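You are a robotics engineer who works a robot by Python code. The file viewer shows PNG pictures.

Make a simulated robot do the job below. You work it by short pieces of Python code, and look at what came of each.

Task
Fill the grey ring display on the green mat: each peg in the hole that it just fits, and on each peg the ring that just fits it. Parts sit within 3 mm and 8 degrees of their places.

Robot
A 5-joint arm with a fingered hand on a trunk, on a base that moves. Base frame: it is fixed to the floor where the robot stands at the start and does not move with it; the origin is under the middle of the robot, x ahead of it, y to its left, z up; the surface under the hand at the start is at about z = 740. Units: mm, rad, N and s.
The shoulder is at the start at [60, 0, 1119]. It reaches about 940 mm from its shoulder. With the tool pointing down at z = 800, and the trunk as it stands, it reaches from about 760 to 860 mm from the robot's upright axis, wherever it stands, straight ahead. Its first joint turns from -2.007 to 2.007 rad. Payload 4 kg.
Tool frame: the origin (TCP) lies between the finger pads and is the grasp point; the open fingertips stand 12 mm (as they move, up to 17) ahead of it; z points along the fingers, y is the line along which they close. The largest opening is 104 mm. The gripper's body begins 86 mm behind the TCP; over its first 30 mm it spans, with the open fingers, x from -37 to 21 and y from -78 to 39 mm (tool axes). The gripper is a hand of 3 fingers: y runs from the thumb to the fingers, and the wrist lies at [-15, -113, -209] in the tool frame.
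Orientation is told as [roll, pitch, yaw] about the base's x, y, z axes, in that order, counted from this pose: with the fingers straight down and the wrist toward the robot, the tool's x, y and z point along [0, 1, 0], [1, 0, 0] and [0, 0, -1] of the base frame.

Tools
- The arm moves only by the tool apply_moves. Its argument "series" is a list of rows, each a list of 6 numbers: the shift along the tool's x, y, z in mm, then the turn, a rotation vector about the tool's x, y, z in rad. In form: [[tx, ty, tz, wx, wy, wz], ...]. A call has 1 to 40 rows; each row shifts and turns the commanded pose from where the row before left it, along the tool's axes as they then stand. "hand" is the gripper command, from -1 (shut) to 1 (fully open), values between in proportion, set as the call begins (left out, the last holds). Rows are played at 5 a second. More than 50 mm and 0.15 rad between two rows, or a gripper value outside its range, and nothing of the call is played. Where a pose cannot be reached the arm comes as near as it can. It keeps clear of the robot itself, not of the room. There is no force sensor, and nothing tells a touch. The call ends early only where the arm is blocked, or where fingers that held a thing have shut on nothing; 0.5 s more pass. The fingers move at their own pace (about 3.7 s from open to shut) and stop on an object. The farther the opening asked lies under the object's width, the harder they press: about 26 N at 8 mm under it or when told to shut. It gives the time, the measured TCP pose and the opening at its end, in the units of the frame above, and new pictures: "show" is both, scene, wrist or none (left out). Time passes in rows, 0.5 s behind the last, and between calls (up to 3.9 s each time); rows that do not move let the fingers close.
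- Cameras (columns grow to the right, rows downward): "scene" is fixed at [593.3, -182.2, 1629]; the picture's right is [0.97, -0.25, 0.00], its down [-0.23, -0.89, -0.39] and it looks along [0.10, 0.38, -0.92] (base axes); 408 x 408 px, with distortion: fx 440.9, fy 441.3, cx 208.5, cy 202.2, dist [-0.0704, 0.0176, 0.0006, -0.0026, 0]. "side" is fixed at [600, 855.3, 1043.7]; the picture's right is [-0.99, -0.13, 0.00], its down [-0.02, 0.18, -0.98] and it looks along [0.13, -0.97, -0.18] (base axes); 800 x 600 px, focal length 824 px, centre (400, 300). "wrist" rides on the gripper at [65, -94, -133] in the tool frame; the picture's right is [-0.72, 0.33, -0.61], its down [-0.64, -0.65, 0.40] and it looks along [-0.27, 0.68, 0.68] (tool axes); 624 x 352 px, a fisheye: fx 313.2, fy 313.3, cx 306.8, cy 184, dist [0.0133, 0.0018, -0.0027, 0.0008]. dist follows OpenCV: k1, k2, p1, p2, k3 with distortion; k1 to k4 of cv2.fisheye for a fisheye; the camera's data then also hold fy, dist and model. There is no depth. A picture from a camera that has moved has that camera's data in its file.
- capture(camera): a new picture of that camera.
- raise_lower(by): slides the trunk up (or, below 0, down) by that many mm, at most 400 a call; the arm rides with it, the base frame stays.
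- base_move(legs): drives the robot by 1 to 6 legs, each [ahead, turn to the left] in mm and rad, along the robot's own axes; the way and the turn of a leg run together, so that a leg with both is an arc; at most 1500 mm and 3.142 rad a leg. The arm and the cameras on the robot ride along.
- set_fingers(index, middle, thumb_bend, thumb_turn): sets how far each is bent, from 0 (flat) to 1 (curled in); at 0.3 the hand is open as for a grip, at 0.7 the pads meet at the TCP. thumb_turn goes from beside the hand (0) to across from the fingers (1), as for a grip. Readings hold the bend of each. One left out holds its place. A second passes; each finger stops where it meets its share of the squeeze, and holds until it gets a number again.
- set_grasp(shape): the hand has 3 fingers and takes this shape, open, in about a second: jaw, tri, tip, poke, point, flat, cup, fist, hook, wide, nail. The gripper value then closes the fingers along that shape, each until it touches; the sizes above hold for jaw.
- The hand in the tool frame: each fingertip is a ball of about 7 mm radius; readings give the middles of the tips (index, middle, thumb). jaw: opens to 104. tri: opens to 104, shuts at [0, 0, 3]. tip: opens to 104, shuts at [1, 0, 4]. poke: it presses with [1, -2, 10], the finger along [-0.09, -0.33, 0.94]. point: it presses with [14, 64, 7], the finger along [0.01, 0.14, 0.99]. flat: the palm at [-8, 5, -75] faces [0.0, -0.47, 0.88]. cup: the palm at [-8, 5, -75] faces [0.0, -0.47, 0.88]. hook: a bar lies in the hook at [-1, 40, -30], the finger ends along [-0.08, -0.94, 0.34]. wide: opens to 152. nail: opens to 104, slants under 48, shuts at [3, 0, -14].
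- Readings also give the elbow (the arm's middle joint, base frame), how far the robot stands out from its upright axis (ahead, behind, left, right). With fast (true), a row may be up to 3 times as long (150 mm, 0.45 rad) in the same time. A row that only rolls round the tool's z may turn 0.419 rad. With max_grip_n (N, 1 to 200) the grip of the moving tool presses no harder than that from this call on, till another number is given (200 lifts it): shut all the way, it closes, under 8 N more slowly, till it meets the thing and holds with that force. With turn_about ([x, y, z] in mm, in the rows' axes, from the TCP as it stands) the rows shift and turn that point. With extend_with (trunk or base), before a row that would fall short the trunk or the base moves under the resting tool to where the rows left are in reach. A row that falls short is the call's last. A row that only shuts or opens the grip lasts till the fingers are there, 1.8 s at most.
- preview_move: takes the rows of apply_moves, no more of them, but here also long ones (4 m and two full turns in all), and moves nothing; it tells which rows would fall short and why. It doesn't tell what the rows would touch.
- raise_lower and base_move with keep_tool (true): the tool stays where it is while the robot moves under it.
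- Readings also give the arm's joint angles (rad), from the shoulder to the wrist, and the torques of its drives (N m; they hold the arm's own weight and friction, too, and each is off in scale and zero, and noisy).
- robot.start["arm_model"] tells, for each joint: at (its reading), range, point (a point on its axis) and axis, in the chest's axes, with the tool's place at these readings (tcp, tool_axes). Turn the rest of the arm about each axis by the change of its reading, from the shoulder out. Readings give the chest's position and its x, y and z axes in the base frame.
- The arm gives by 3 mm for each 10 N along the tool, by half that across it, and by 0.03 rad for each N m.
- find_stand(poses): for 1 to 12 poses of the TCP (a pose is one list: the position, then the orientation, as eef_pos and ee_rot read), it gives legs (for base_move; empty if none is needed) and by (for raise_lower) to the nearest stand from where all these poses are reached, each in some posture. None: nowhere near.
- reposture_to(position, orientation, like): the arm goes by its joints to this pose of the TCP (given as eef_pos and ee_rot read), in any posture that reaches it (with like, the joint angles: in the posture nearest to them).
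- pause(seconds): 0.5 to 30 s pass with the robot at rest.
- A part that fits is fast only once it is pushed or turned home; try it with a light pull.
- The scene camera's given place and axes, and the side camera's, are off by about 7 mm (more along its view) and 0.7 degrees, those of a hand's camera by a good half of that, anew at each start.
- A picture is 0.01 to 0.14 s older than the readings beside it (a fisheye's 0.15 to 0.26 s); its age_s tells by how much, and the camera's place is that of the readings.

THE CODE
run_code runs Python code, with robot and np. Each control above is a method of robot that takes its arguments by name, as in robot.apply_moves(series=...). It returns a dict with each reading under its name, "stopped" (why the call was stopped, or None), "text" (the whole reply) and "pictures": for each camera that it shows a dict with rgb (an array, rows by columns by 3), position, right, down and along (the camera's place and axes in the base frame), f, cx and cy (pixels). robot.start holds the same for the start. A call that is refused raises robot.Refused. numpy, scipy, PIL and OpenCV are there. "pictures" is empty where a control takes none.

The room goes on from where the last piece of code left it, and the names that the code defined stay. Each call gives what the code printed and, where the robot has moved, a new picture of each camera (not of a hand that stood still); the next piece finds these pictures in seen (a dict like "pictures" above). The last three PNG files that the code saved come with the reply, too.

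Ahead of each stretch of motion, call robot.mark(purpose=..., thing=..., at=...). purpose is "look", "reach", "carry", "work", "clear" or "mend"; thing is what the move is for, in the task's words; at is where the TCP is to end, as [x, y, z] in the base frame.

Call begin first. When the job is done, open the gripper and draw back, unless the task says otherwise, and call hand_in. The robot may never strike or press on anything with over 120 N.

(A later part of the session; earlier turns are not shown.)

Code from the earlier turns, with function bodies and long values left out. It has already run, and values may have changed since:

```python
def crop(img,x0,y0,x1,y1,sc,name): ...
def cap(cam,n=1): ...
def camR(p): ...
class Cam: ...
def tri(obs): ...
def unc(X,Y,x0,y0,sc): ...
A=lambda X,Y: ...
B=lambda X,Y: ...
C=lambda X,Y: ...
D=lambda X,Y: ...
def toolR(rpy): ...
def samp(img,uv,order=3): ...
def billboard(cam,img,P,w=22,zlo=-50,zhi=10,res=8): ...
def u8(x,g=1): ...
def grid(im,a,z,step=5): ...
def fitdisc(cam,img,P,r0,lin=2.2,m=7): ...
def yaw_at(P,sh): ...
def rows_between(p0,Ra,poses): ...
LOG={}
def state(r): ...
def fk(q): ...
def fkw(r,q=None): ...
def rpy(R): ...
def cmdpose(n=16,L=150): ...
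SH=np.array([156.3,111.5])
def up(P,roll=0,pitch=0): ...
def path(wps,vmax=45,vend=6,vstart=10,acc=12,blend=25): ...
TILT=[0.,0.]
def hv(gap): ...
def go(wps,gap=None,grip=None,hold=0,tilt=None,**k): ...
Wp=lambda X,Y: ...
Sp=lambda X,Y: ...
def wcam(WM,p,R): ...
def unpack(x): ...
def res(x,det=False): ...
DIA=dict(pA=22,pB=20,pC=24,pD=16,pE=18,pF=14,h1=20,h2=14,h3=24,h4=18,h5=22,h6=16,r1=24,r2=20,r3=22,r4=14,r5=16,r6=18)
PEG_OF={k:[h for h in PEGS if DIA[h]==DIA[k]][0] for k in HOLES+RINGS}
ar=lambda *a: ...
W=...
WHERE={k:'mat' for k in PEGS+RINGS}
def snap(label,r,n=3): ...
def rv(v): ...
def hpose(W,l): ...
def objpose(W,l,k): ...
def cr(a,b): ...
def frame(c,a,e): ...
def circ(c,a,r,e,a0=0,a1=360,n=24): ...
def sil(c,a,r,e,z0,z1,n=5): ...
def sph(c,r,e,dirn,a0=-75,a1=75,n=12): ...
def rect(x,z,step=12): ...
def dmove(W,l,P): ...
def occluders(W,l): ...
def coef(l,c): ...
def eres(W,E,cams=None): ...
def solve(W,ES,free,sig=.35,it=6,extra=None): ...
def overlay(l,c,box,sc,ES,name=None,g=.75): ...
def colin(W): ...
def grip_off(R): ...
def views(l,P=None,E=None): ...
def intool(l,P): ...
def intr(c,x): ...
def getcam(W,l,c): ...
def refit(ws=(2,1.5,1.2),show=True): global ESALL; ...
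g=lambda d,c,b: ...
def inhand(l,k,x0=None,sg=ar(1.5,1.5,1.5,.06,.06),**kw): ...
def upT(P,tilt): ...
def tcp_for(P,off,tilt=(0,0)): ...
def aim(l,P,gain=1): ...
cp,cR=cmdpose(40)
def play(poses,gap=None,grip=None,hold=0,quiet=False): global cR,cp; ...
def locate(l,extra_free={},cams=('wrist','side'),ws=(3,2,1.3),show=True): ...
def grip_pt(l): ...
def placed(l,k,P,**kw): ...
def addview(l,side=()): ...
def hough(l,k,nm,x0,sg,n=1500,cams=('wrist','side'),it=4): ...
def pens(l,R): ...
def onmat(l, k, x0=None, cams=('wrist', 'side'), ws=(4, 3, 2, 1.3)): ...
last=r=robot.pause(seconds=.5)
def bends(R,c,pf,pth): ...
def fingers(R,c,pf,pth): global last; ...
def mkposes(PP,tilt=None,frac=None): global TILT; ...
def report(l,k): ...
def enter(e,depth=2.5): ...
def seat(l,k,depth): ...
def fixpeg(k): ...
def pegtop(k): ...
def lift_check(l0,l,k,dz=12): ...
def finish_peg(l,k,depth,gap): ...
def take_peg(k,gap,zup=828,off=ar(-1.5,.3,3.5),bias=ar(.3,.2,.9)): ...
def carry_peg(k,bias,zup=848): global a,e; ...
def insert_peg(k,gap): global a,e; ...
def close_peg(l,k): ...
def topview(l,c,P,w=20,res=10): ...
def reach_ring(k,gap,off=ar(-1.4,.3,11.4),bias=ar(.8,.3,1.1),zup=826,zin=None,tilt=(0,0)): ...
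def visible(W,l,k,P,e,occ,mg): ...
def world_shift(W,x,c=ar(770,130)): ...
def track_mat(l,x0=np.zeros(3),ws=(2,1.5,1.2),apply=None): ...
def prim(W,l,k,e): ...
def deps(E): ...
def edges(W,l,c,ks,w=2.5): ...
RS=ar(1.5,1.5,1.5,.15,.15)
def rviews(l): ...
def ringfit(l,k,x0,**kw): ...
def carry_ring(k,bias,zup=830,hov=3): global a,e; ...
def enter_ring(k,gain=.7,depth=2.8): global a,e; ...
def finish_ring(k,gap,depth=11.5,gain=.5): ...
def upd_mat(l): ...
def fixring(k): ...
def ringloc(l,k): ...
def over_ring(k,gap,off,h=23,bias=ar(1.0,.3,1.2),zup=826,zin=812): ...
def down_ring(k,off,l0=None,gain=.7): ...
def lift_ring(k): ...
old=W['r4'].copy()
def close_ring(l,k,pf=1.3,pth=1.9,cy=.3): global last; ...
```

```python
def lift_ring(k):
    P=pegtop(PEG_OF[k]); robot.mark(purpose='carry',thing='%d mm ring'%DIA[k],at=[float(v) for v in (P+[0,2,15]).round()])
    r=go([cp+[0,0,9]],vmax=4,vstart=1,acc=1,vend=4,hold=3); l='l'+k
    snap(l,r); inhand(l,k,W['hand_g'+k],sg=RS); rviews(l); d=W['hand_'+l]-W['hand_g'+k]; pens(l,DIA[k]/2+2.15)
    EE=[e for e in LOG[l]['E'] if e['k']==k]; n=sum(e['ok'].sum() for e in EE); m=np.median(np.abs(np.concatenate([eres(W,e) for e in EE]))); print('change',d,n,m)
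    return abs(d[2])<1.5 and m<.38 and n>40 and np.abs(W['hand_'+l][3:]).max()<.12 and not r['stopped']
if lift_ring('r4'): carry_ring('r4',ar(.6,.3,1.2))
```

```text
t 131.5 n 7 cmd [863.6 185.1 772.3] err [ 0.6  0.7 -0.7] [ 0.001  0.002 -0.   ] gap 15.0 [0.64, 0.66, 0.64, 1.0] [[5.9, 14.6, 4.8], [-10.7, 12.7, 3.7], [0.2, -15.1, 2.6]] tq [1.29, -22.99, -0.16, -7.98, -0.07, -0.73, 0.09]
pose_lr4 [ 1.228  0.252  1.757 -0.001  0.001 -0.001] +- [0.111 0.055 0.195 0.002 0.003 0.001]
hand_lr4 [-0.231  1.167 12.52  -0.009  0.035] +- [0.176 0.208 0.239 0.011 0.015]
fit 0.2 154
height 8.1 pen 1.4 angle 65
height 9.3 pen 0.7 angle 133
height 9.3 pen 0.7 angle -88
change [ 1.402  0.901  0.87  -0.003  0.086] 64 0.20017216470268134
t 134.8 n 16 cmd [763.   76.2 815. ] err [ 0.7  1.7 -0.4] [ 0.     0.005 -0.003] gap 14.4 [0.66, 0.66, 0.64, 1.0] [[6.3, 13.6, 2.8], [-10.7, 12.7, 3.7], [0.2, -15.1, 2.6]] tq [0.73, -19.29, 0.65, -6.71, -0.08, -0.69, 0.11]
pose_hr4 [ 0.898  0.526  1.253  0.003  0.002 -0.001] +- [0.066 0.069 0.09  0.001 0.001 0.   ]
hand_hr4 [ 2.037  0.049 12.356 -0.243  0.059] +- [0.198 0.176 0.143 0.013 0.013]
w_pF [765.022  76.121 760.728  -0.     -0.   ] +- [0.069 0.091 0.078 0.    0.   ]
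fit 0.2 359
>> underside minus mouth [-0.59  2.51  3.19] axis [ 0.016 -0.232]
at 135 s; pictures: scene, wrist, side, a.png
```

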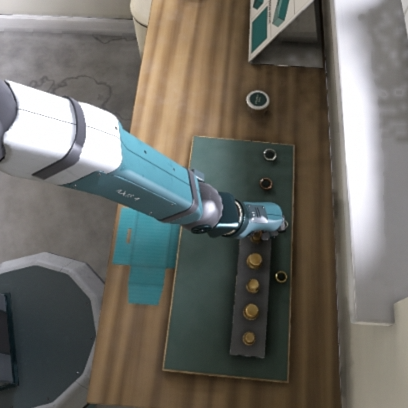

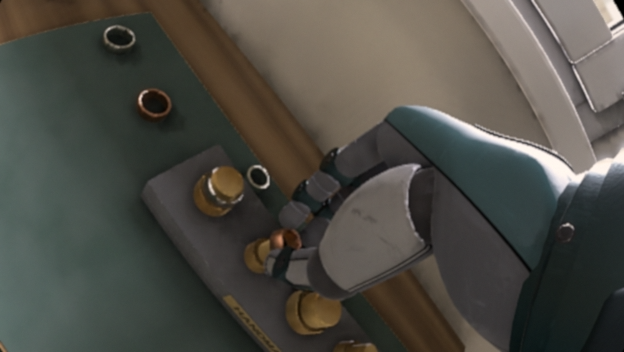

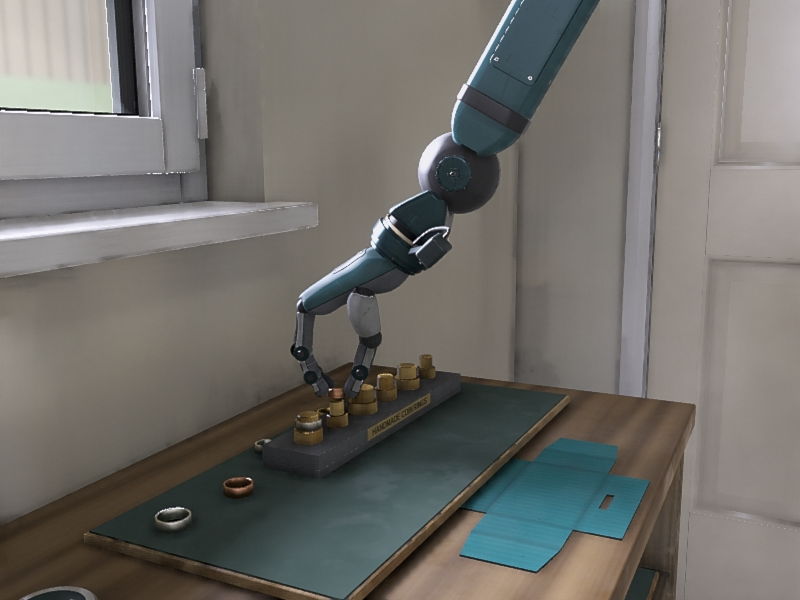

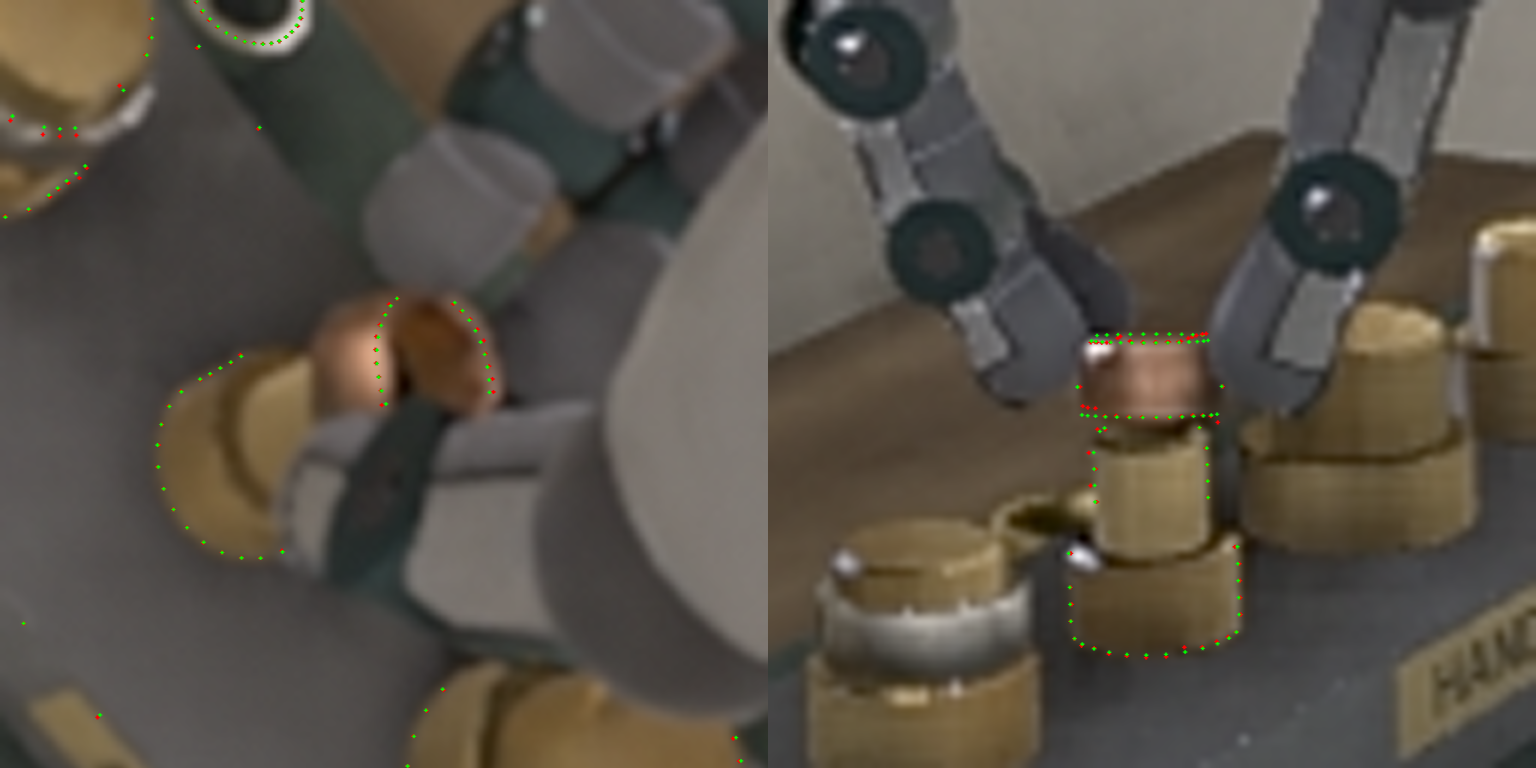

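```python
AX=ar(0,.602,.799); WR=ar(-15.2,-113,-209)
def upT(P,tilt):
    y=yaw_at(P,SH)
    for i in range(12):
        R=toolR([tilt[0],tilt[1],y]); w=(np.array(P)+R@WR)[:2]-SH; a=R@AX; y+=.85*(np.arctan2(w[1],w[0])-np.arctan2(a[1],a[0]))
    return toolR([tilt[0],tilt[1],y])
def mkposes(PP,tilt=None,frac=None):
    global TILT
    if tilt is not None: TILT=list(tilt)
    n=len(PP); frac=(.6 if n>6 else 1) if frac is None else frac; e0=rpy(cR)[:2]; e1=np.array(TILT[:2])
    return [(p,upT(p,e0+(e1-e0)*min(1,(i+1)/n/frac))) for i,p in enumerate(PP)]
print(rpy(upT(cp,TILT))-rpy(cR))
x=W['hand_hr4']; tilt=[-.17,-.045]
T=tcp_for(pegtop('pF')+[0,-.2,1.6],x[:3],tilt)-W['pose_hr4'][:3]
ps=mkposes([cp+(T-cp)*t for t in(.3,.7,1)],tilt); print(T-cp,robot.preview_move(series=rows_between(cp,cR,ps))['text'])
r=play(ps,hold=3); snap('hr4',r); ringfit('hr4','r4',x); rviews('hr4'); e,a=report('hr4','r4')
```

```text
[0. 0. 0.]
[ 0.482 -0.774 -1.441] every row is in reach
fingertips at the last pose, as now bent (base frame): [[777.0, 83.0, 810.0], [779.0, 66.0, 812.0], [750.0, 73.0, 810.0]]
t 136.1 n 6 cmd [763.5  75.4 813.6] err [0.9 0.4 0.3] [-0.002  0.003  0.001] gap 14.4 [0.66, 0.66, 0.64, 1.0] [[6.3, 13.6, 2.8], [-10.7, 12.7, 3.7], [0.2, -15.1, 2.6]] tq [1.45, -18.79, 0.03, -6.49, -0.02, -0.78, 0.11]
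pose_hr4 [ 1.67  -0.719  1.257  0.001  0.003 -0.   ] +- [0.068 0.068 0.085 0.001 0.001 0.001]
hand_hr4 [ 1.985 -0.895 12.273 -0.244  0.081] +- [0.214 0.16  0.171 0.011 0.014]
w_pF [765.068  76.016 760.762  -0.     -0.   ] +- [0.072 0.084 0.078 0.    0.   ]
fit 0.19 336
>> underside minus mouth [-0.25 -1.5   1.62] axis [ 0.046 -0.065]
at 136 s; pictures: scene, wrist, side, a.png
```

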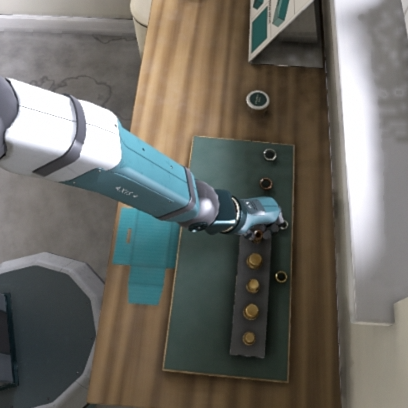

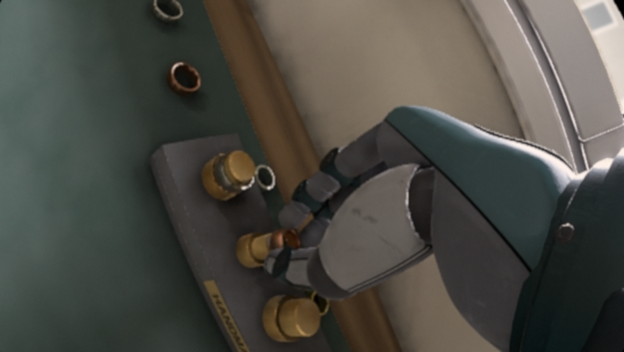

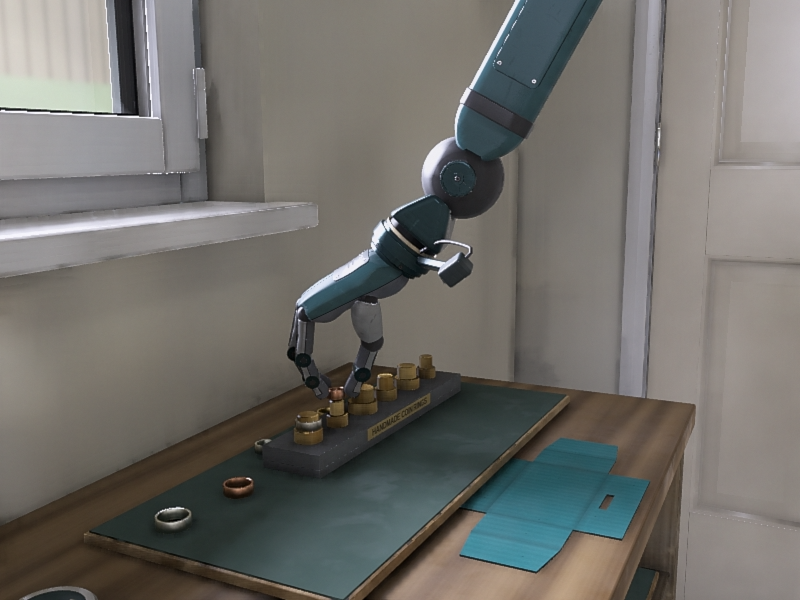

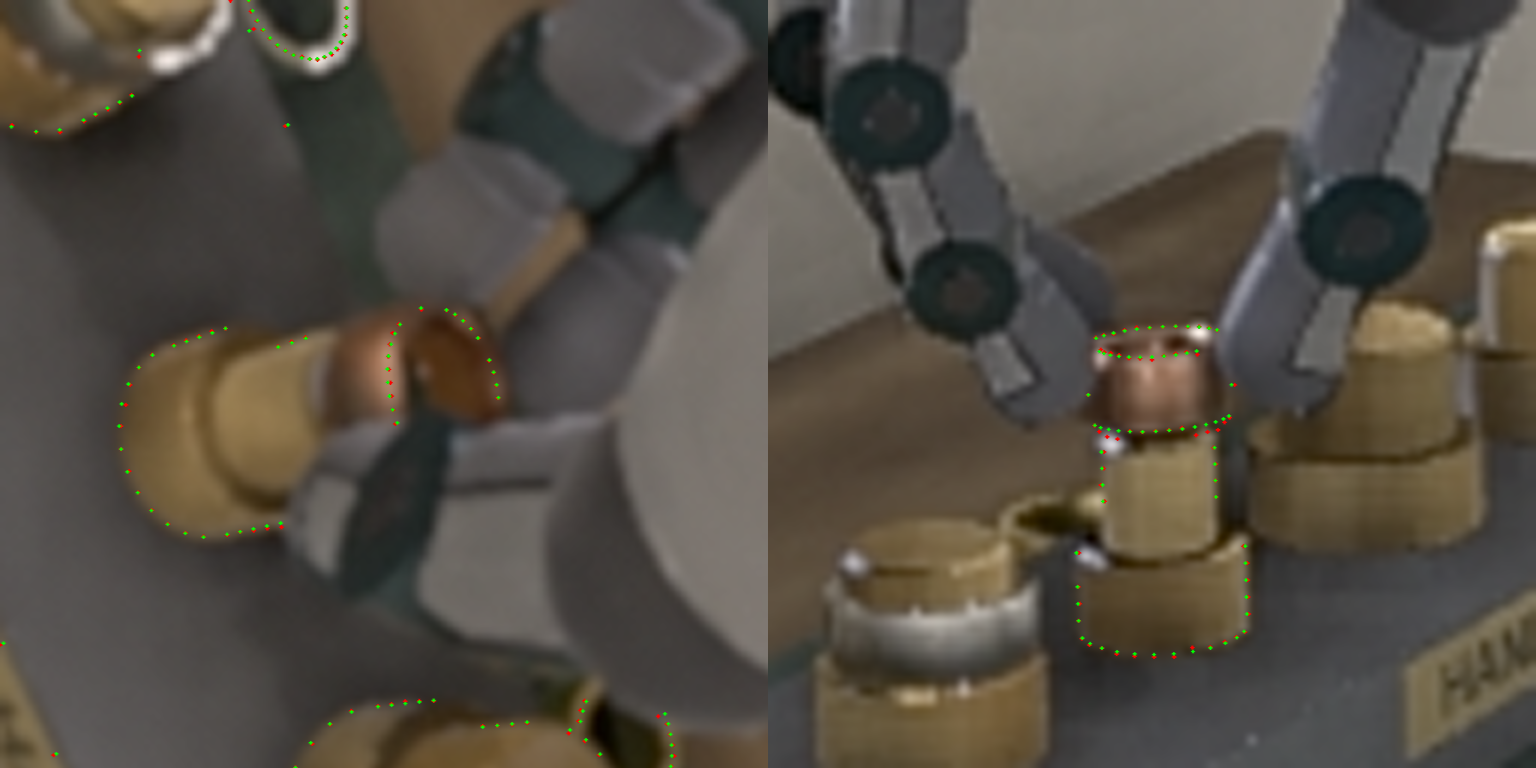

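```python
enter_ring('r4',gain=.65,depth=2.5)
```

```text
t 137.6 n 7 cmd [763.7  76.4 809.5] err [-0.4  0.7  0.5] [0.001 0.004 0.001] gap 14.4 [0.66, 0.66, 0.64, 1.0] [[6.3, 13.6, 2.8], [-10.7, 12.7, 3.7], [0.2, -15.1, 2.6]] tq [1.33, -19.69, 0.03, -6.05, -0.18, -0.74, 0.07]
pose_ir4 [ 1.333 -0.075  1.116  0.001  0.005 -0.002] +- [0.066 0.063 0.08  0.001 0.001 0.001]
hand_ir4 [ 2.533 -0.863 12.223 -0.278  0.091] +- [0.22  0.189 0.172 0.012 0.014]
w_pF [765.185  76.008 760.752  -0.     -0.   ] +- [0.078 0.087 0.078 0.    0.   ]
fit 0.13 317
>> underside minus mouth [-0.6   0.68 -2.67] axis [ 0.061 -0.094]
at 138 s; pictures: scene, wrist, side, a.png
```

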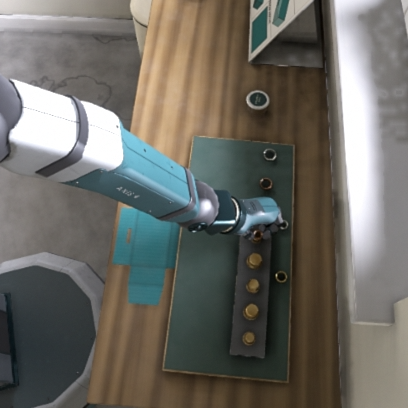

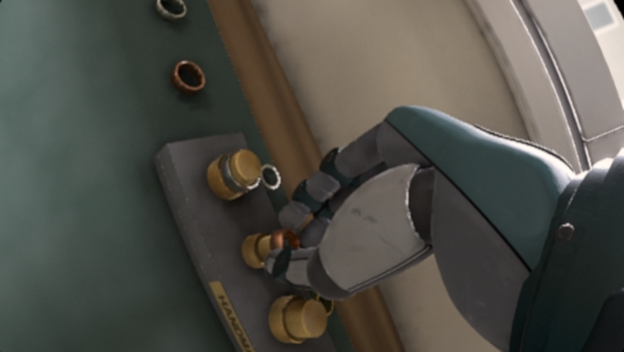

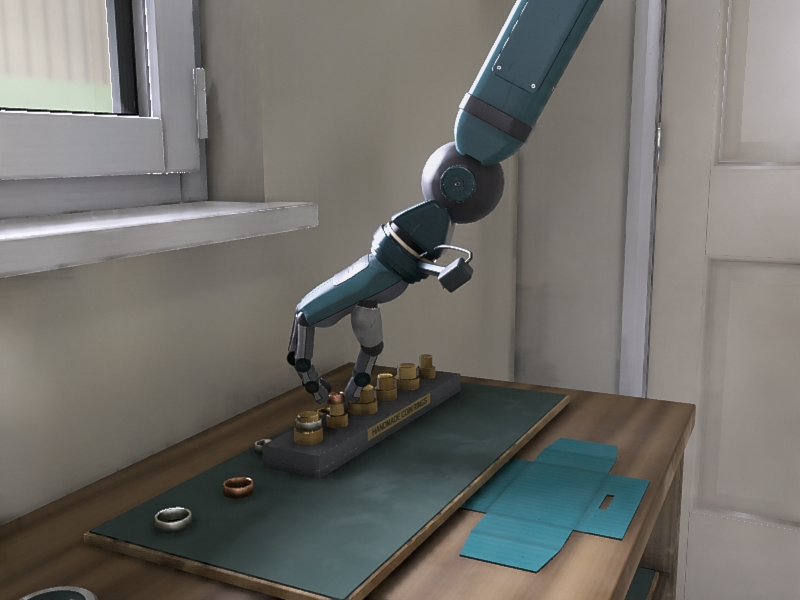

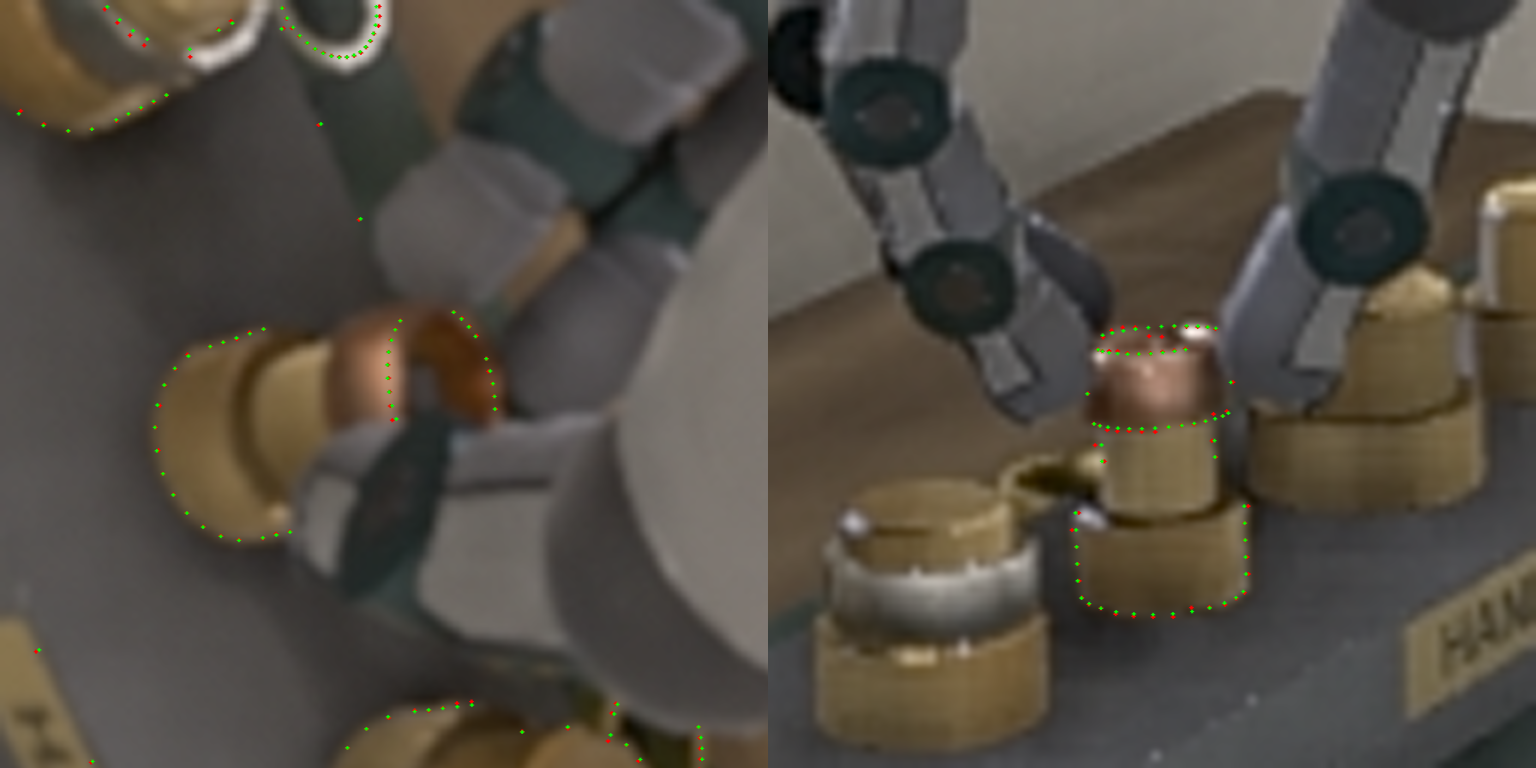

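```python
finish_ring('r4',28,depth=10.5,gain=.3)
```

```text
t 138.8 n 4 cmd [763.8  76.3 801.6] err [1.9 1.1 0.1] [0.001 0.004 0.001] gap 14.4 [0.66, 0.66, 0.64, 1.0] [[6.3, 13.6, 2.8], [-10.7, 12.7, 3.7], [0.2, -15.1, 2.6]] tq [1.24, -18.92, -0.14, -6.73, -0.05, -0.68, 0.12]
t 140.2 n 3 cmd [763.8  76.3 801.6] err [ 1.7  1.1 -0. ] [0.001 0.004 0.001] gap 27.6 [0.6, 0.59, 0.59, 1.0] [[6.3, 20.6, 3.1], [-10.7, 20.5, 4.2], [0.6, -22.1, 2.3]] tq [1.13, -19.28, -0.19, -6.31, -0.04, -0.73, 0.09]
pose_relr4 [ 1.774  0.027  1.387  0.001  0.003 -0.001] +- [0.076 0.06  0.088 0.001 0.001 0.001]
w_r4 [765.517  76.498 786.54   -0.044   0.008] +- [0.201 0.349 0.197 0.017 0.022]
fit 0.2 233
offset from place [ 0.332  0.49  -0.212]
at 140 s; pictures: scene, wrist, side, a.png
```

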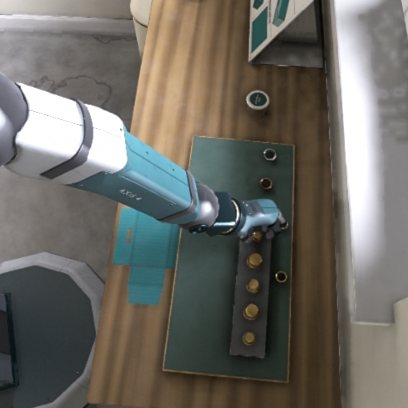

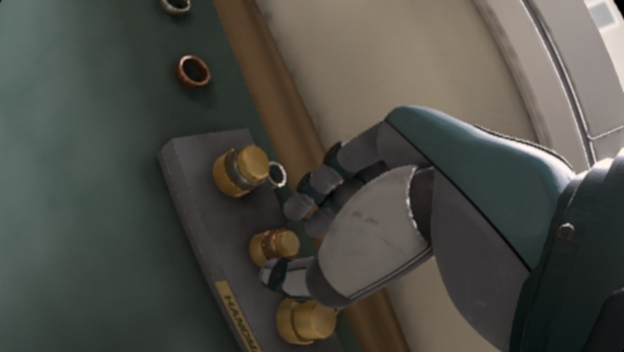

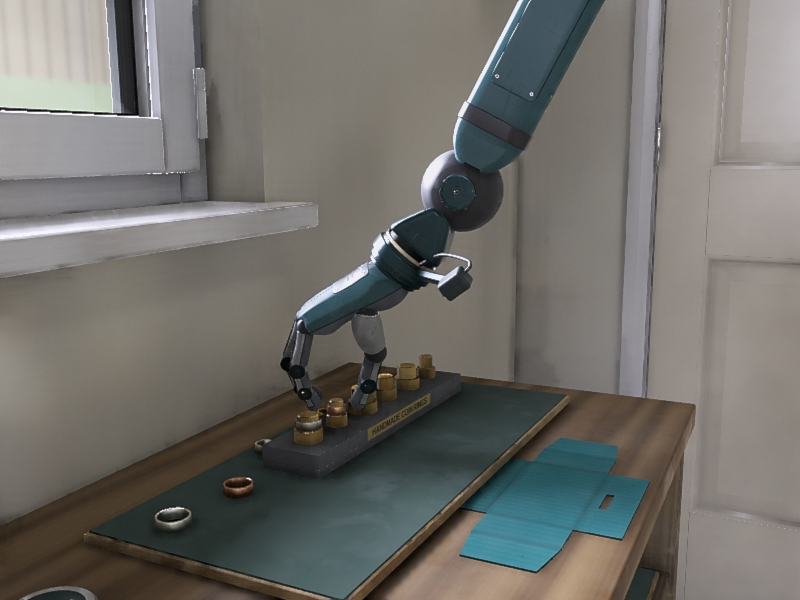

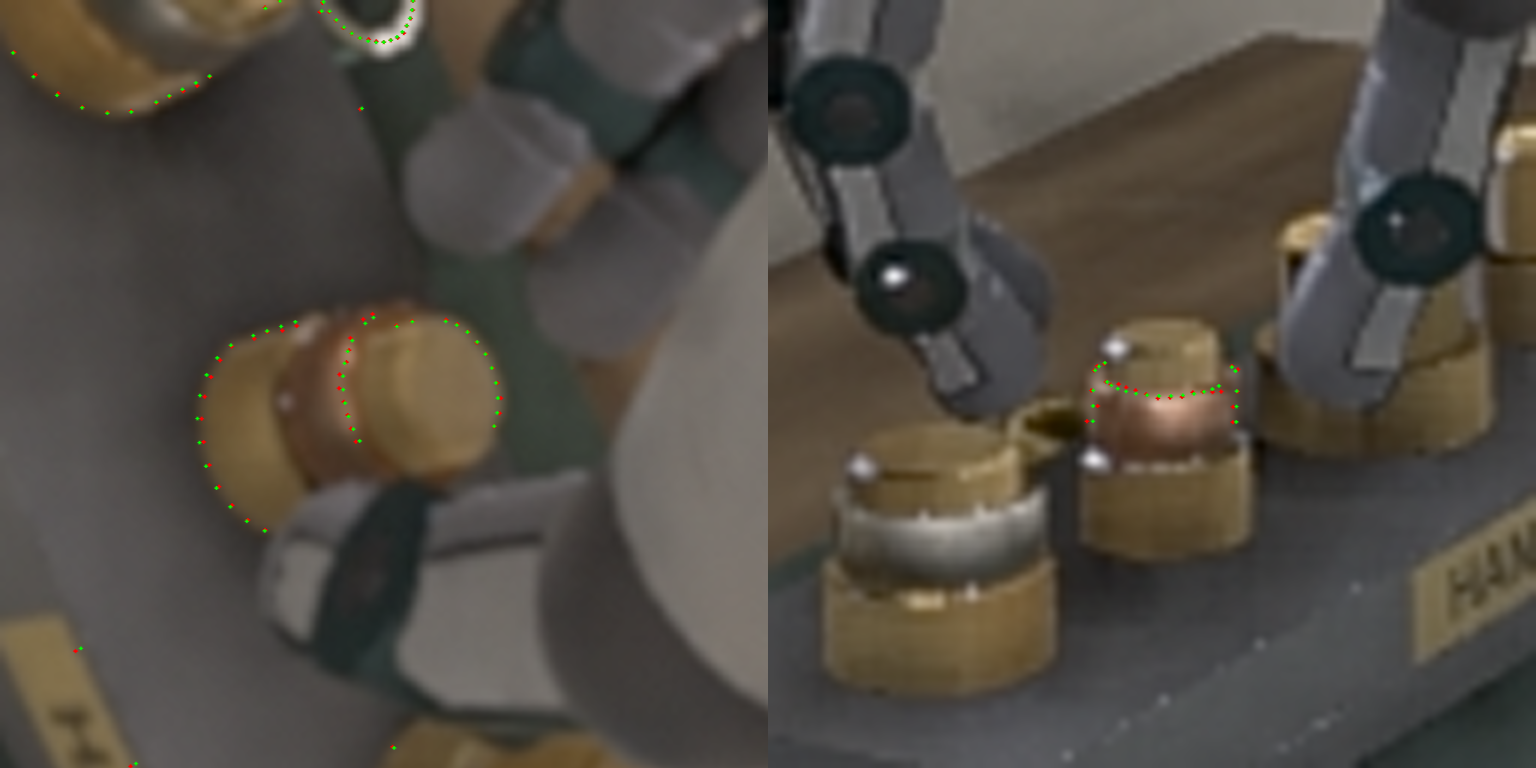

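```python
fixring('r4'); upd_mat('relr4'); locate('relr4',{'r3':(None,2),'r1':(None,2)})
off=ar(-2.3,0,12.5)
def over_ring(k,gap,off,h=16.5,bias=ar(1.0,.3,1.3),zup=826,zin=812):
    T=tcp_for([*W[k],W['zm'][0]],[off[0],off[1],h])-bias
    robot.mark(purpose='reach',thing='%d mm ring'%DIA[k],at=[float(v) for v in (T-[0,0,h-13]).round()])
    r=go([[cp[0],cp[1],zup],[T[0],T[1],zin],T],vmax=30,vstart=6,vend=3,acc=5,blend=14,hold=3,tilt=[0,0],gap=gap,grip=5)
    snap('ov'+k,r); return ringloc('ov'+k,k)
c=over_ring('r3',33,off,zin=820); c=down_ring('r3',off)
```

```text
mat shift [0.144 0.011] -0.035 deg; fit 0.1
pose_relr4 [ 1.782  0.017  1.385  0.001  0.003 -0.002] +- [0.08  0.06  0.092 0.001 0.001 0.001]
r3 [827.95  198.128] +- [0.09  0.093]
r1 [858.926 266.095] +- [0.096 0.117]
fit 0.21 305
t 143.3 n 15 cmd [826.7 200.1 767.8] err [1.1 1.  0.1] [-0.002  0.004  0.001] gap 31.1 [0.57, 0.57, 0.58, 1.0] [[5.7, 23.3, 4.4], [-10.3, 23.3, 4.2], [0.7, -24.4, 2.6]] tq [1.07, -22.54, -0.35, -6.95, -0.09, -0.79, 0.08]
pose_ovr3 [ 1.733  0.524  1.717 -0.002  0.003  0.001] +- [0.122 0.086 0.136 0.001 0.003 0.001]
r3 [828.139 198.108] +- [0.081 0.1  ]
fit 0.2 170
ring in tool [-2.46  -0.512 16.922]
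t 144.4 n 5 cmd [826.4 200.  763.4] err [ 0.3 -0.7  0.4] [-0.002  0.004  0.001] gap 31.1 [0.57, 0.57, 0.58, 1.0] [[5.7, 23.3, 4.4], [-10.3, 23.3, 4.2], [0.7, -24.4, 2.6]] tq [1.09, -22.02, -0.06, -7.27, -0.05, -0.65, 0.15]
pose_atr3 [ 1.13  -0.053  1.423 -0.002  0.003  0.002] +- [0.116 0.081 0.132 0.001 0.002 0.001]
r3 [828.042 198.195] +- [0.076 0.1  ]
fit 0.18 171
ring in tool [-1.742  0.402 12.203]
at 144 s; pictures: scene, wrist, side, a.png
```

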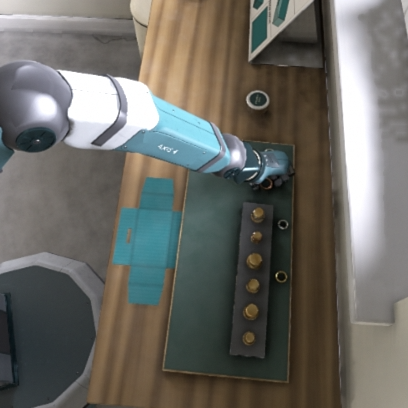

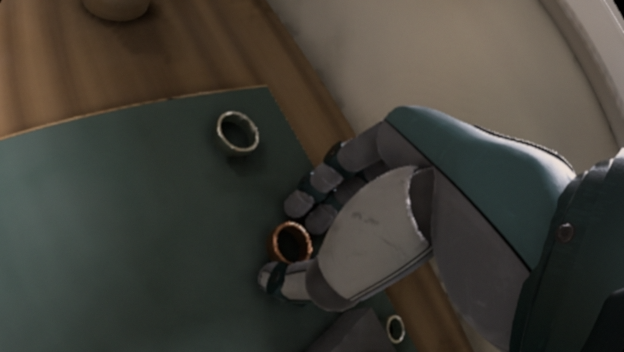

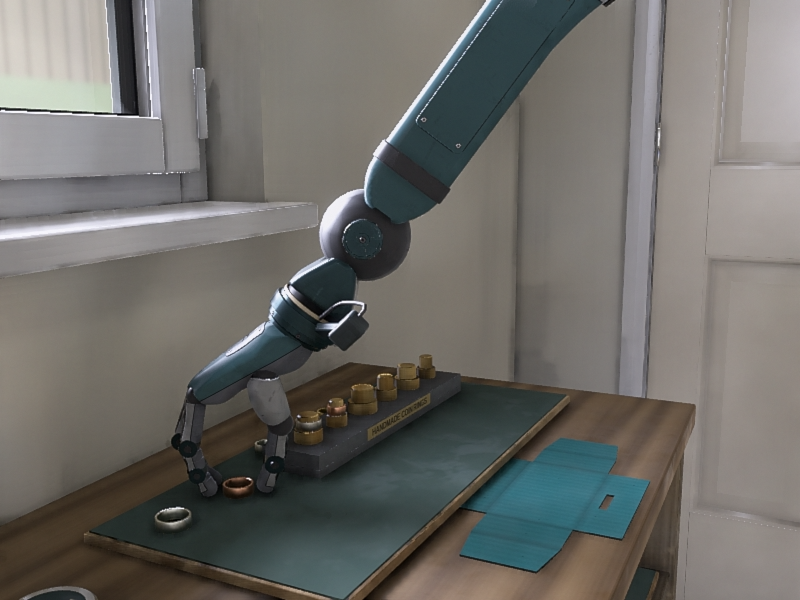

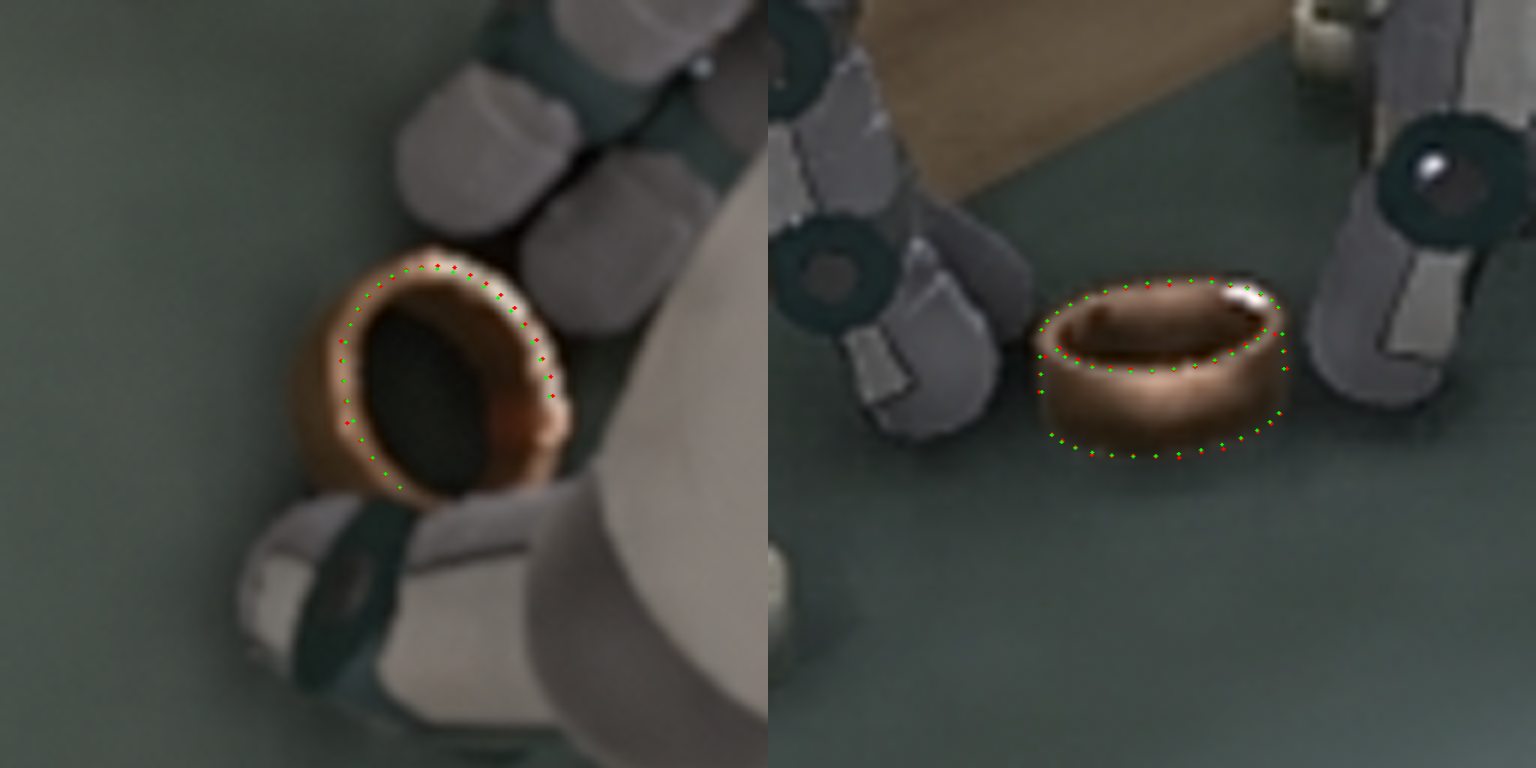

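```python
def close_ring(l,k,pf=1.15,pth=1.7,cy=.2,cx=-2.3):
    global last
    R_=DIA[k]/2+2.15; x0=np.r_[intool(l,[*W[k],W['zm'][0]]),0,0]
    r=fingers(R_,ar(cx,x0[1]+cy),pf,pth); l='g'+k
    last=r=robot.pause(seconds=.5); print(r['fingertips'],r['joint torques'])
    snap(l,r); inhand(l,k,x0,sg=RS); rviews(l); pens(l,R_); print(x0)
close_ring('atr3','r3'); ok=lift_ring('r3'); print(ok); upd_mat('lr3')
```

```text
t 145.7 want y [ 17.4  17.3 -18.9] got [[5.2, 17.6, 3.7], [-12.1, 18.2, 4.3], [-0.5, -20.2, 3.9]] [0.62, 0.61, 0.62, 1.0] 23.1 None tq [1.72, -22.03, 0.36, -7.26, -0.13, -0.56, 0.08]
[[6.2, 17.2, 4.2], [-9.6, 16.9, 4.3], [-0.5, -20.2, 3.9]] [1.22, -21.39, -0.26, -6.51, -0.07, -0.67, 0.06]
pose_gr3 [ 0.936  0.1    0.959 -0.005  0.004  0.001] +- [0.128 0.097 0.137 0.002 0.002 0.002]
hand_gr3 [-1.861  0.042 10.768 -0.004 -0.018] +- [0.153 0.179 0.198 0.007 0.009]
fit 0.18 162
height 6.2 pen 0.9 angle 65
height 6.2 pen 1.3 angle 114
height 7.2 pen 1.2 angle -86
[-1.742  0.402 12.203  0.     0.   ]
t 147.8 n 7 cmd [826.4 200.  772.4] err [ 0.1  1.2 -0.1] [-0.001  0.005  0.002] gap 22.9 [0.62, 0.62, 0.61, 1.0] [[6.5, 16.9, 3.5], [-11.5, 17.8, 4.0], [0.5, -19.7, 3.0]] tq [1.25, -22.01, -0.13, -7.2, -0.03, -0.68, 0.09]
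pose_lr3 [ 0.826  0.151  0.792 -0.003  0.004  0.001] +- [0.132 0.11  0.147 0.002 0.002 0.002]
hand_lr3 [-1.425  1.026 11.382 -0.036 -0.007] +- [0.169 0.196 0.213 0.008 0.009]
fit 0.19 158
height 7.5 pen 2.0 angle 63
height 7.6 pen 0.5 angle 120
height 8.5 pen 0.6 angle -84
change [ 0.435  0.984  0.614 -0.033  0.011] 66 0.3096005557834295
True
mat shift [ 0.116 -0.031] -0.015 deg; fit 0.14
at 148 s; pictures: scene, wrist, side, a.png
```

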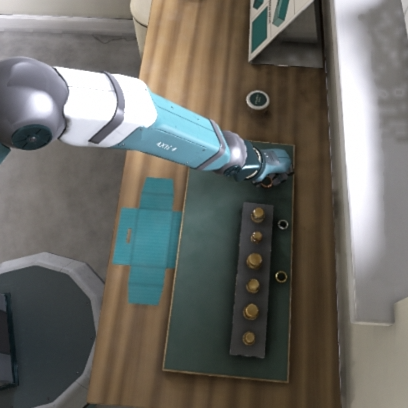

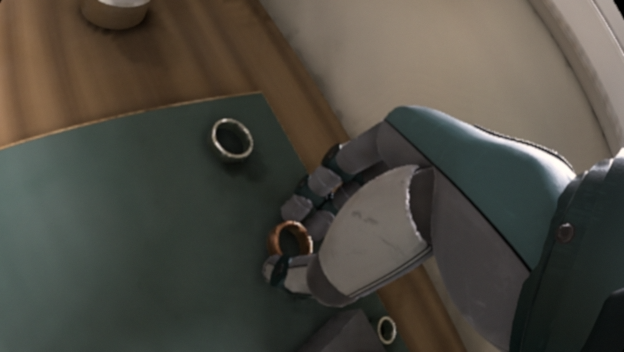

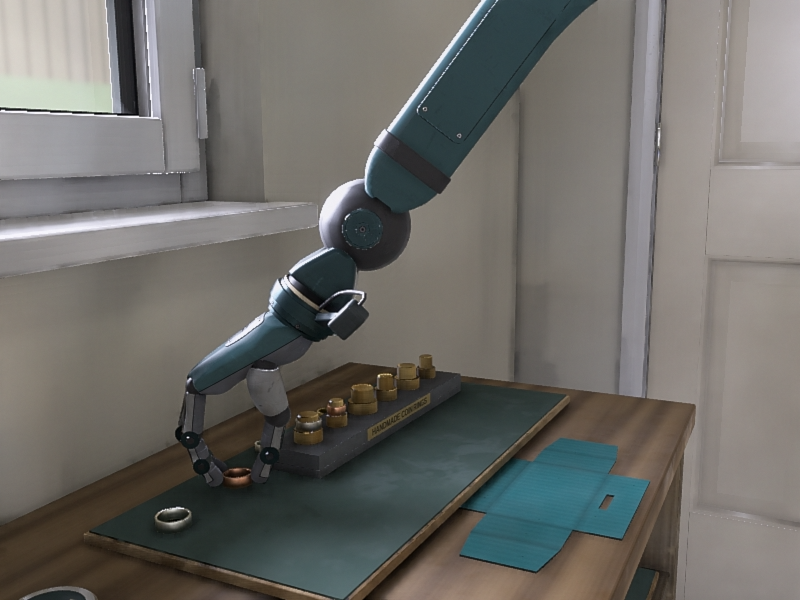

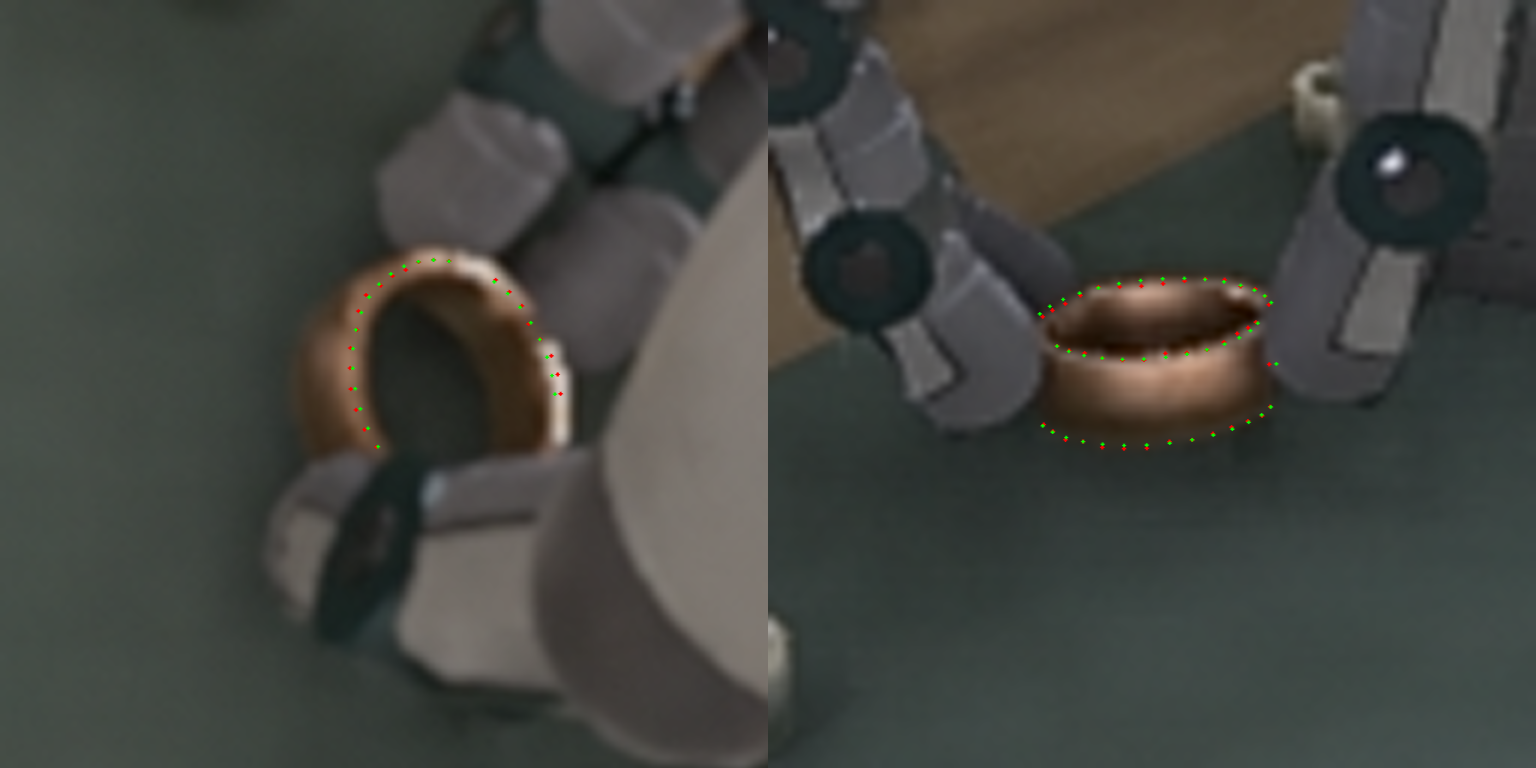

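```python
carry_ring('r3',ar(.4,.3,1.4),zup=828)
```

```text
t 152.0 n 21 cmd [711.3 -63.1 813.7] err [1.7 0.2 0.8] [-0.002  0.004  0.003] gap 22.9 [0.62, 0.62, 0.61, 1.0] [[6.8, 19.0, 2.3], [-11.5, 17.8, 4.0], [0.5, -19.7, 3.0]] tq [1.17, -19.09, -0.04, -5.94, -0.06, -0.65, 0.11]
pose_hr3 [1.077 0.066 1.407 0.002 0.004 0.004] +- [0.067 0.057 0.121 0.001 0.001 0.   ]
hand_hr3 [-1.502  0.562 11.616 -0.034  0.004] +- [0.149 0.167 0.175 0.011 0.009]
w_pA [712.194 -64.586 760.729   0.      0.   ] +- [0.079 0.101 0.096 0.    0.   ]
fit 0.2 411
>> underside minus mouth [ 0.08 -0.28  2.78] axis [ 0.012 -0.01 ]
at 152 s; pictures: scene, wrist, side, a.png
```

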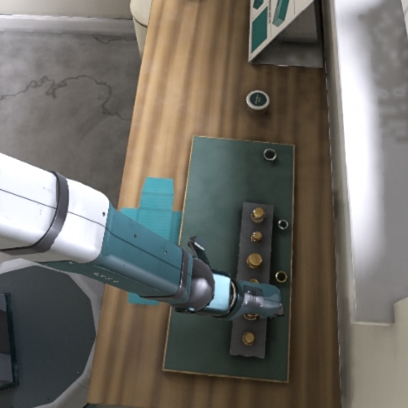

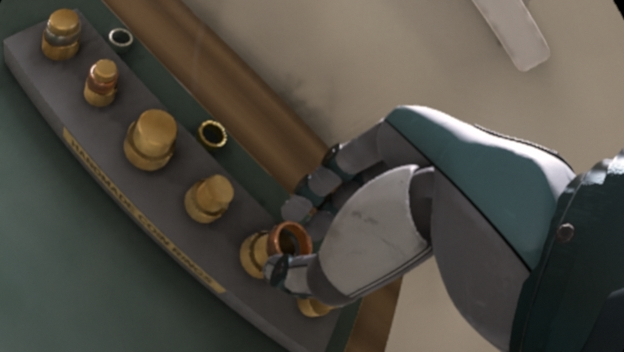

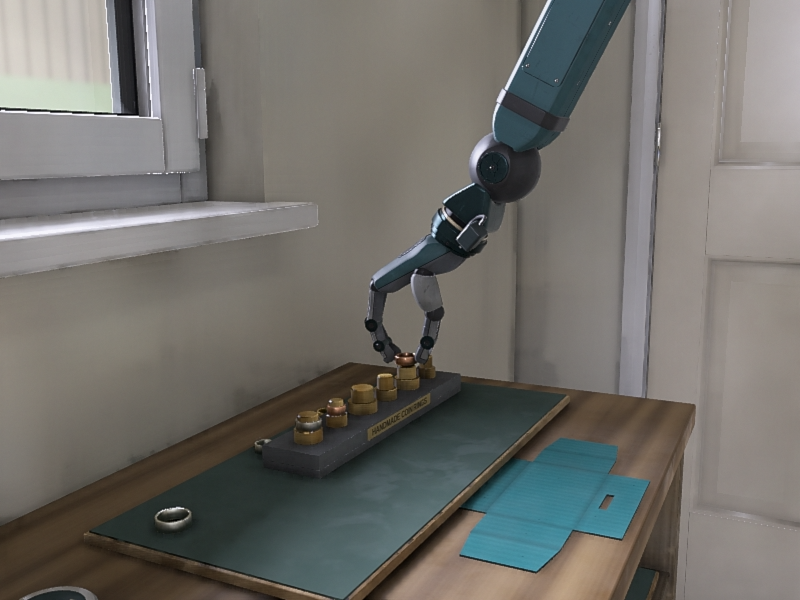

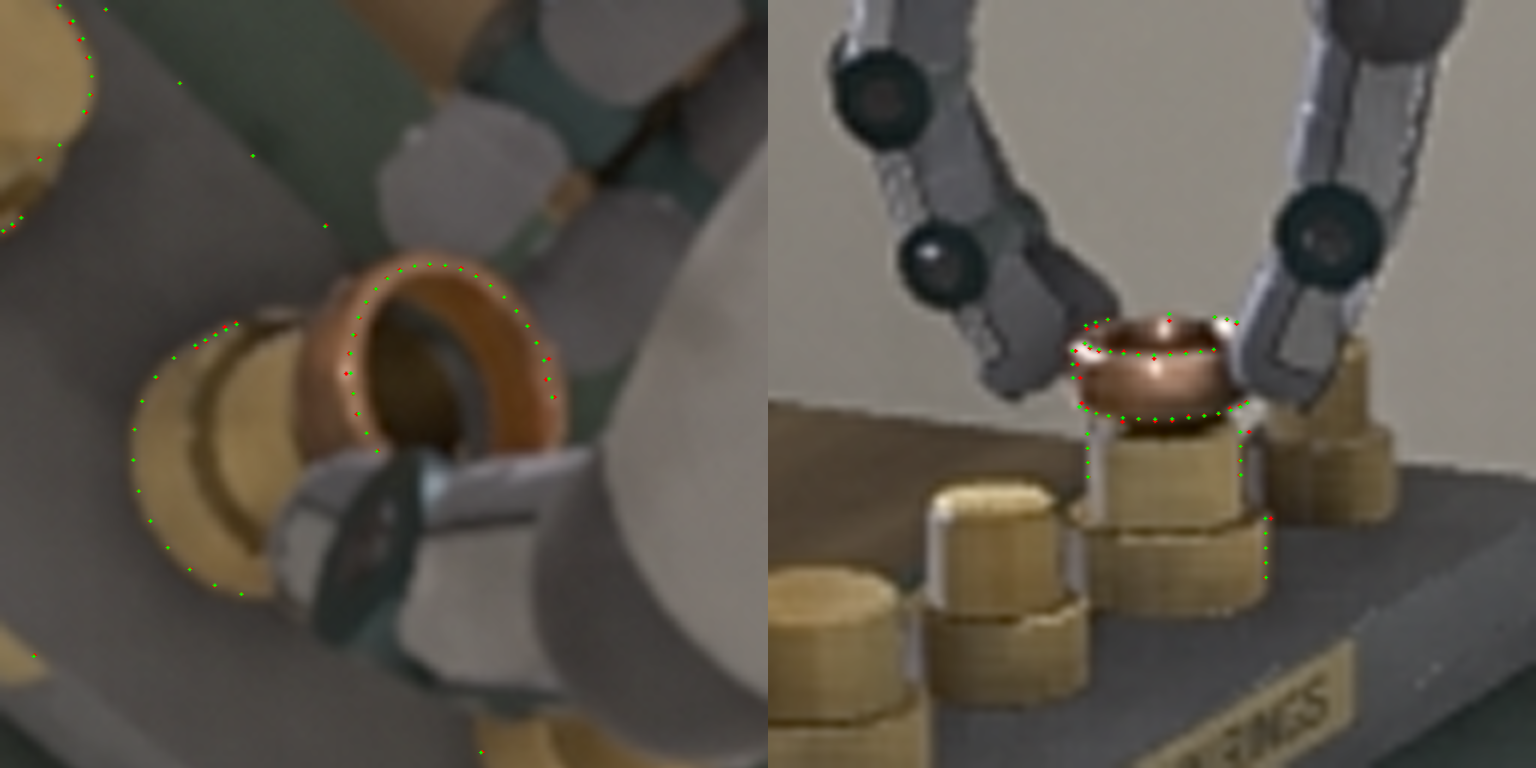

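```python
enter_ring('r3')
if e[2]<-1.8 and np.hypot(*e[:2])<1.3 and np.hypot(*a[:2])<.11: finish_ring('r3',35,depth=11,gain=.4)
```

```text
t 153.7 n 8 cmd [711.2 -62.9 808.1] err [1.5 0.9 0.4] [-0.002  0.004  0.003] gap 22.9 [0.62, 0.62, 0.61, 1.0] [[6.8, 19.0, 2.3], [-11.5, 17.8, 4.0], [0.5, -19.7, 3.0]] tq [1.01, -19.13, 0.55, -5.82, 0.04, -0.64, 0.09]
pose_ir3 [ 1.635 -0.018  1.643  0.002  0.004  0.004] +- [0.064 0.052 0.115 0.001 0.001 0.   ]
hand_ir3 [-1.65   0.447 11.392 -0.019 -0.003] +- [0.147 0.166 0.178 0.012 0.01 ]
w_pA [712.338 -64.65  760.761   0.      0.   ] +- [0.086 0.101 0.096 0.    0.   ]
fit 0.21 409
>> underside minus mouth [ 0.29 -0.21 -2.37] axis [0.009 0.006]
t 155.1 n 5 cmd [711.1 -62.8 799.5] err [ 0.8  0.8 -0.3] [-0.002  0.004  0.003] gap 22.9 [0.62, 0.62, 0.61, 1.0] [[6.8, 19.0, 2.3], [-11.5, 17.8, 4.0], [0.5, -19.7, 3.0]] tq [1.34, -18.28, -0.28, -5.88, -0.07, -0.76, 0.04]
t 156.5 n 3 cmd [711.1 -62.8 799.5] err [ 0.7  0.8 -0.3] [-0.002  0.004  0.003] gap 36.2 [0.57, 0.56, 0.56, 1.0] [[6.5, 24.2, 4.3], [-11.1, 24.3, 3.8], [0.8, -25.0, 3.9]] tq [1.73, -18.82, 0.37, -6.06, -0.16, -0.62, 0.06]
pose_relr3 [1.018 0.503 2.773 0.001 0.004 0.003] +- [0.079 0.049 0.113 0.001 0.001 0.001]
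w_r3 [711.917 -64.3   786.433  -0.001  -0.015] +- [0.211 0.414 0.253 0.016 0.022]
fit 0.21 360
offset from place [-0.42   0.35  -0.328]
at 157 s; pictures: scene, wrist, side, a.png
```

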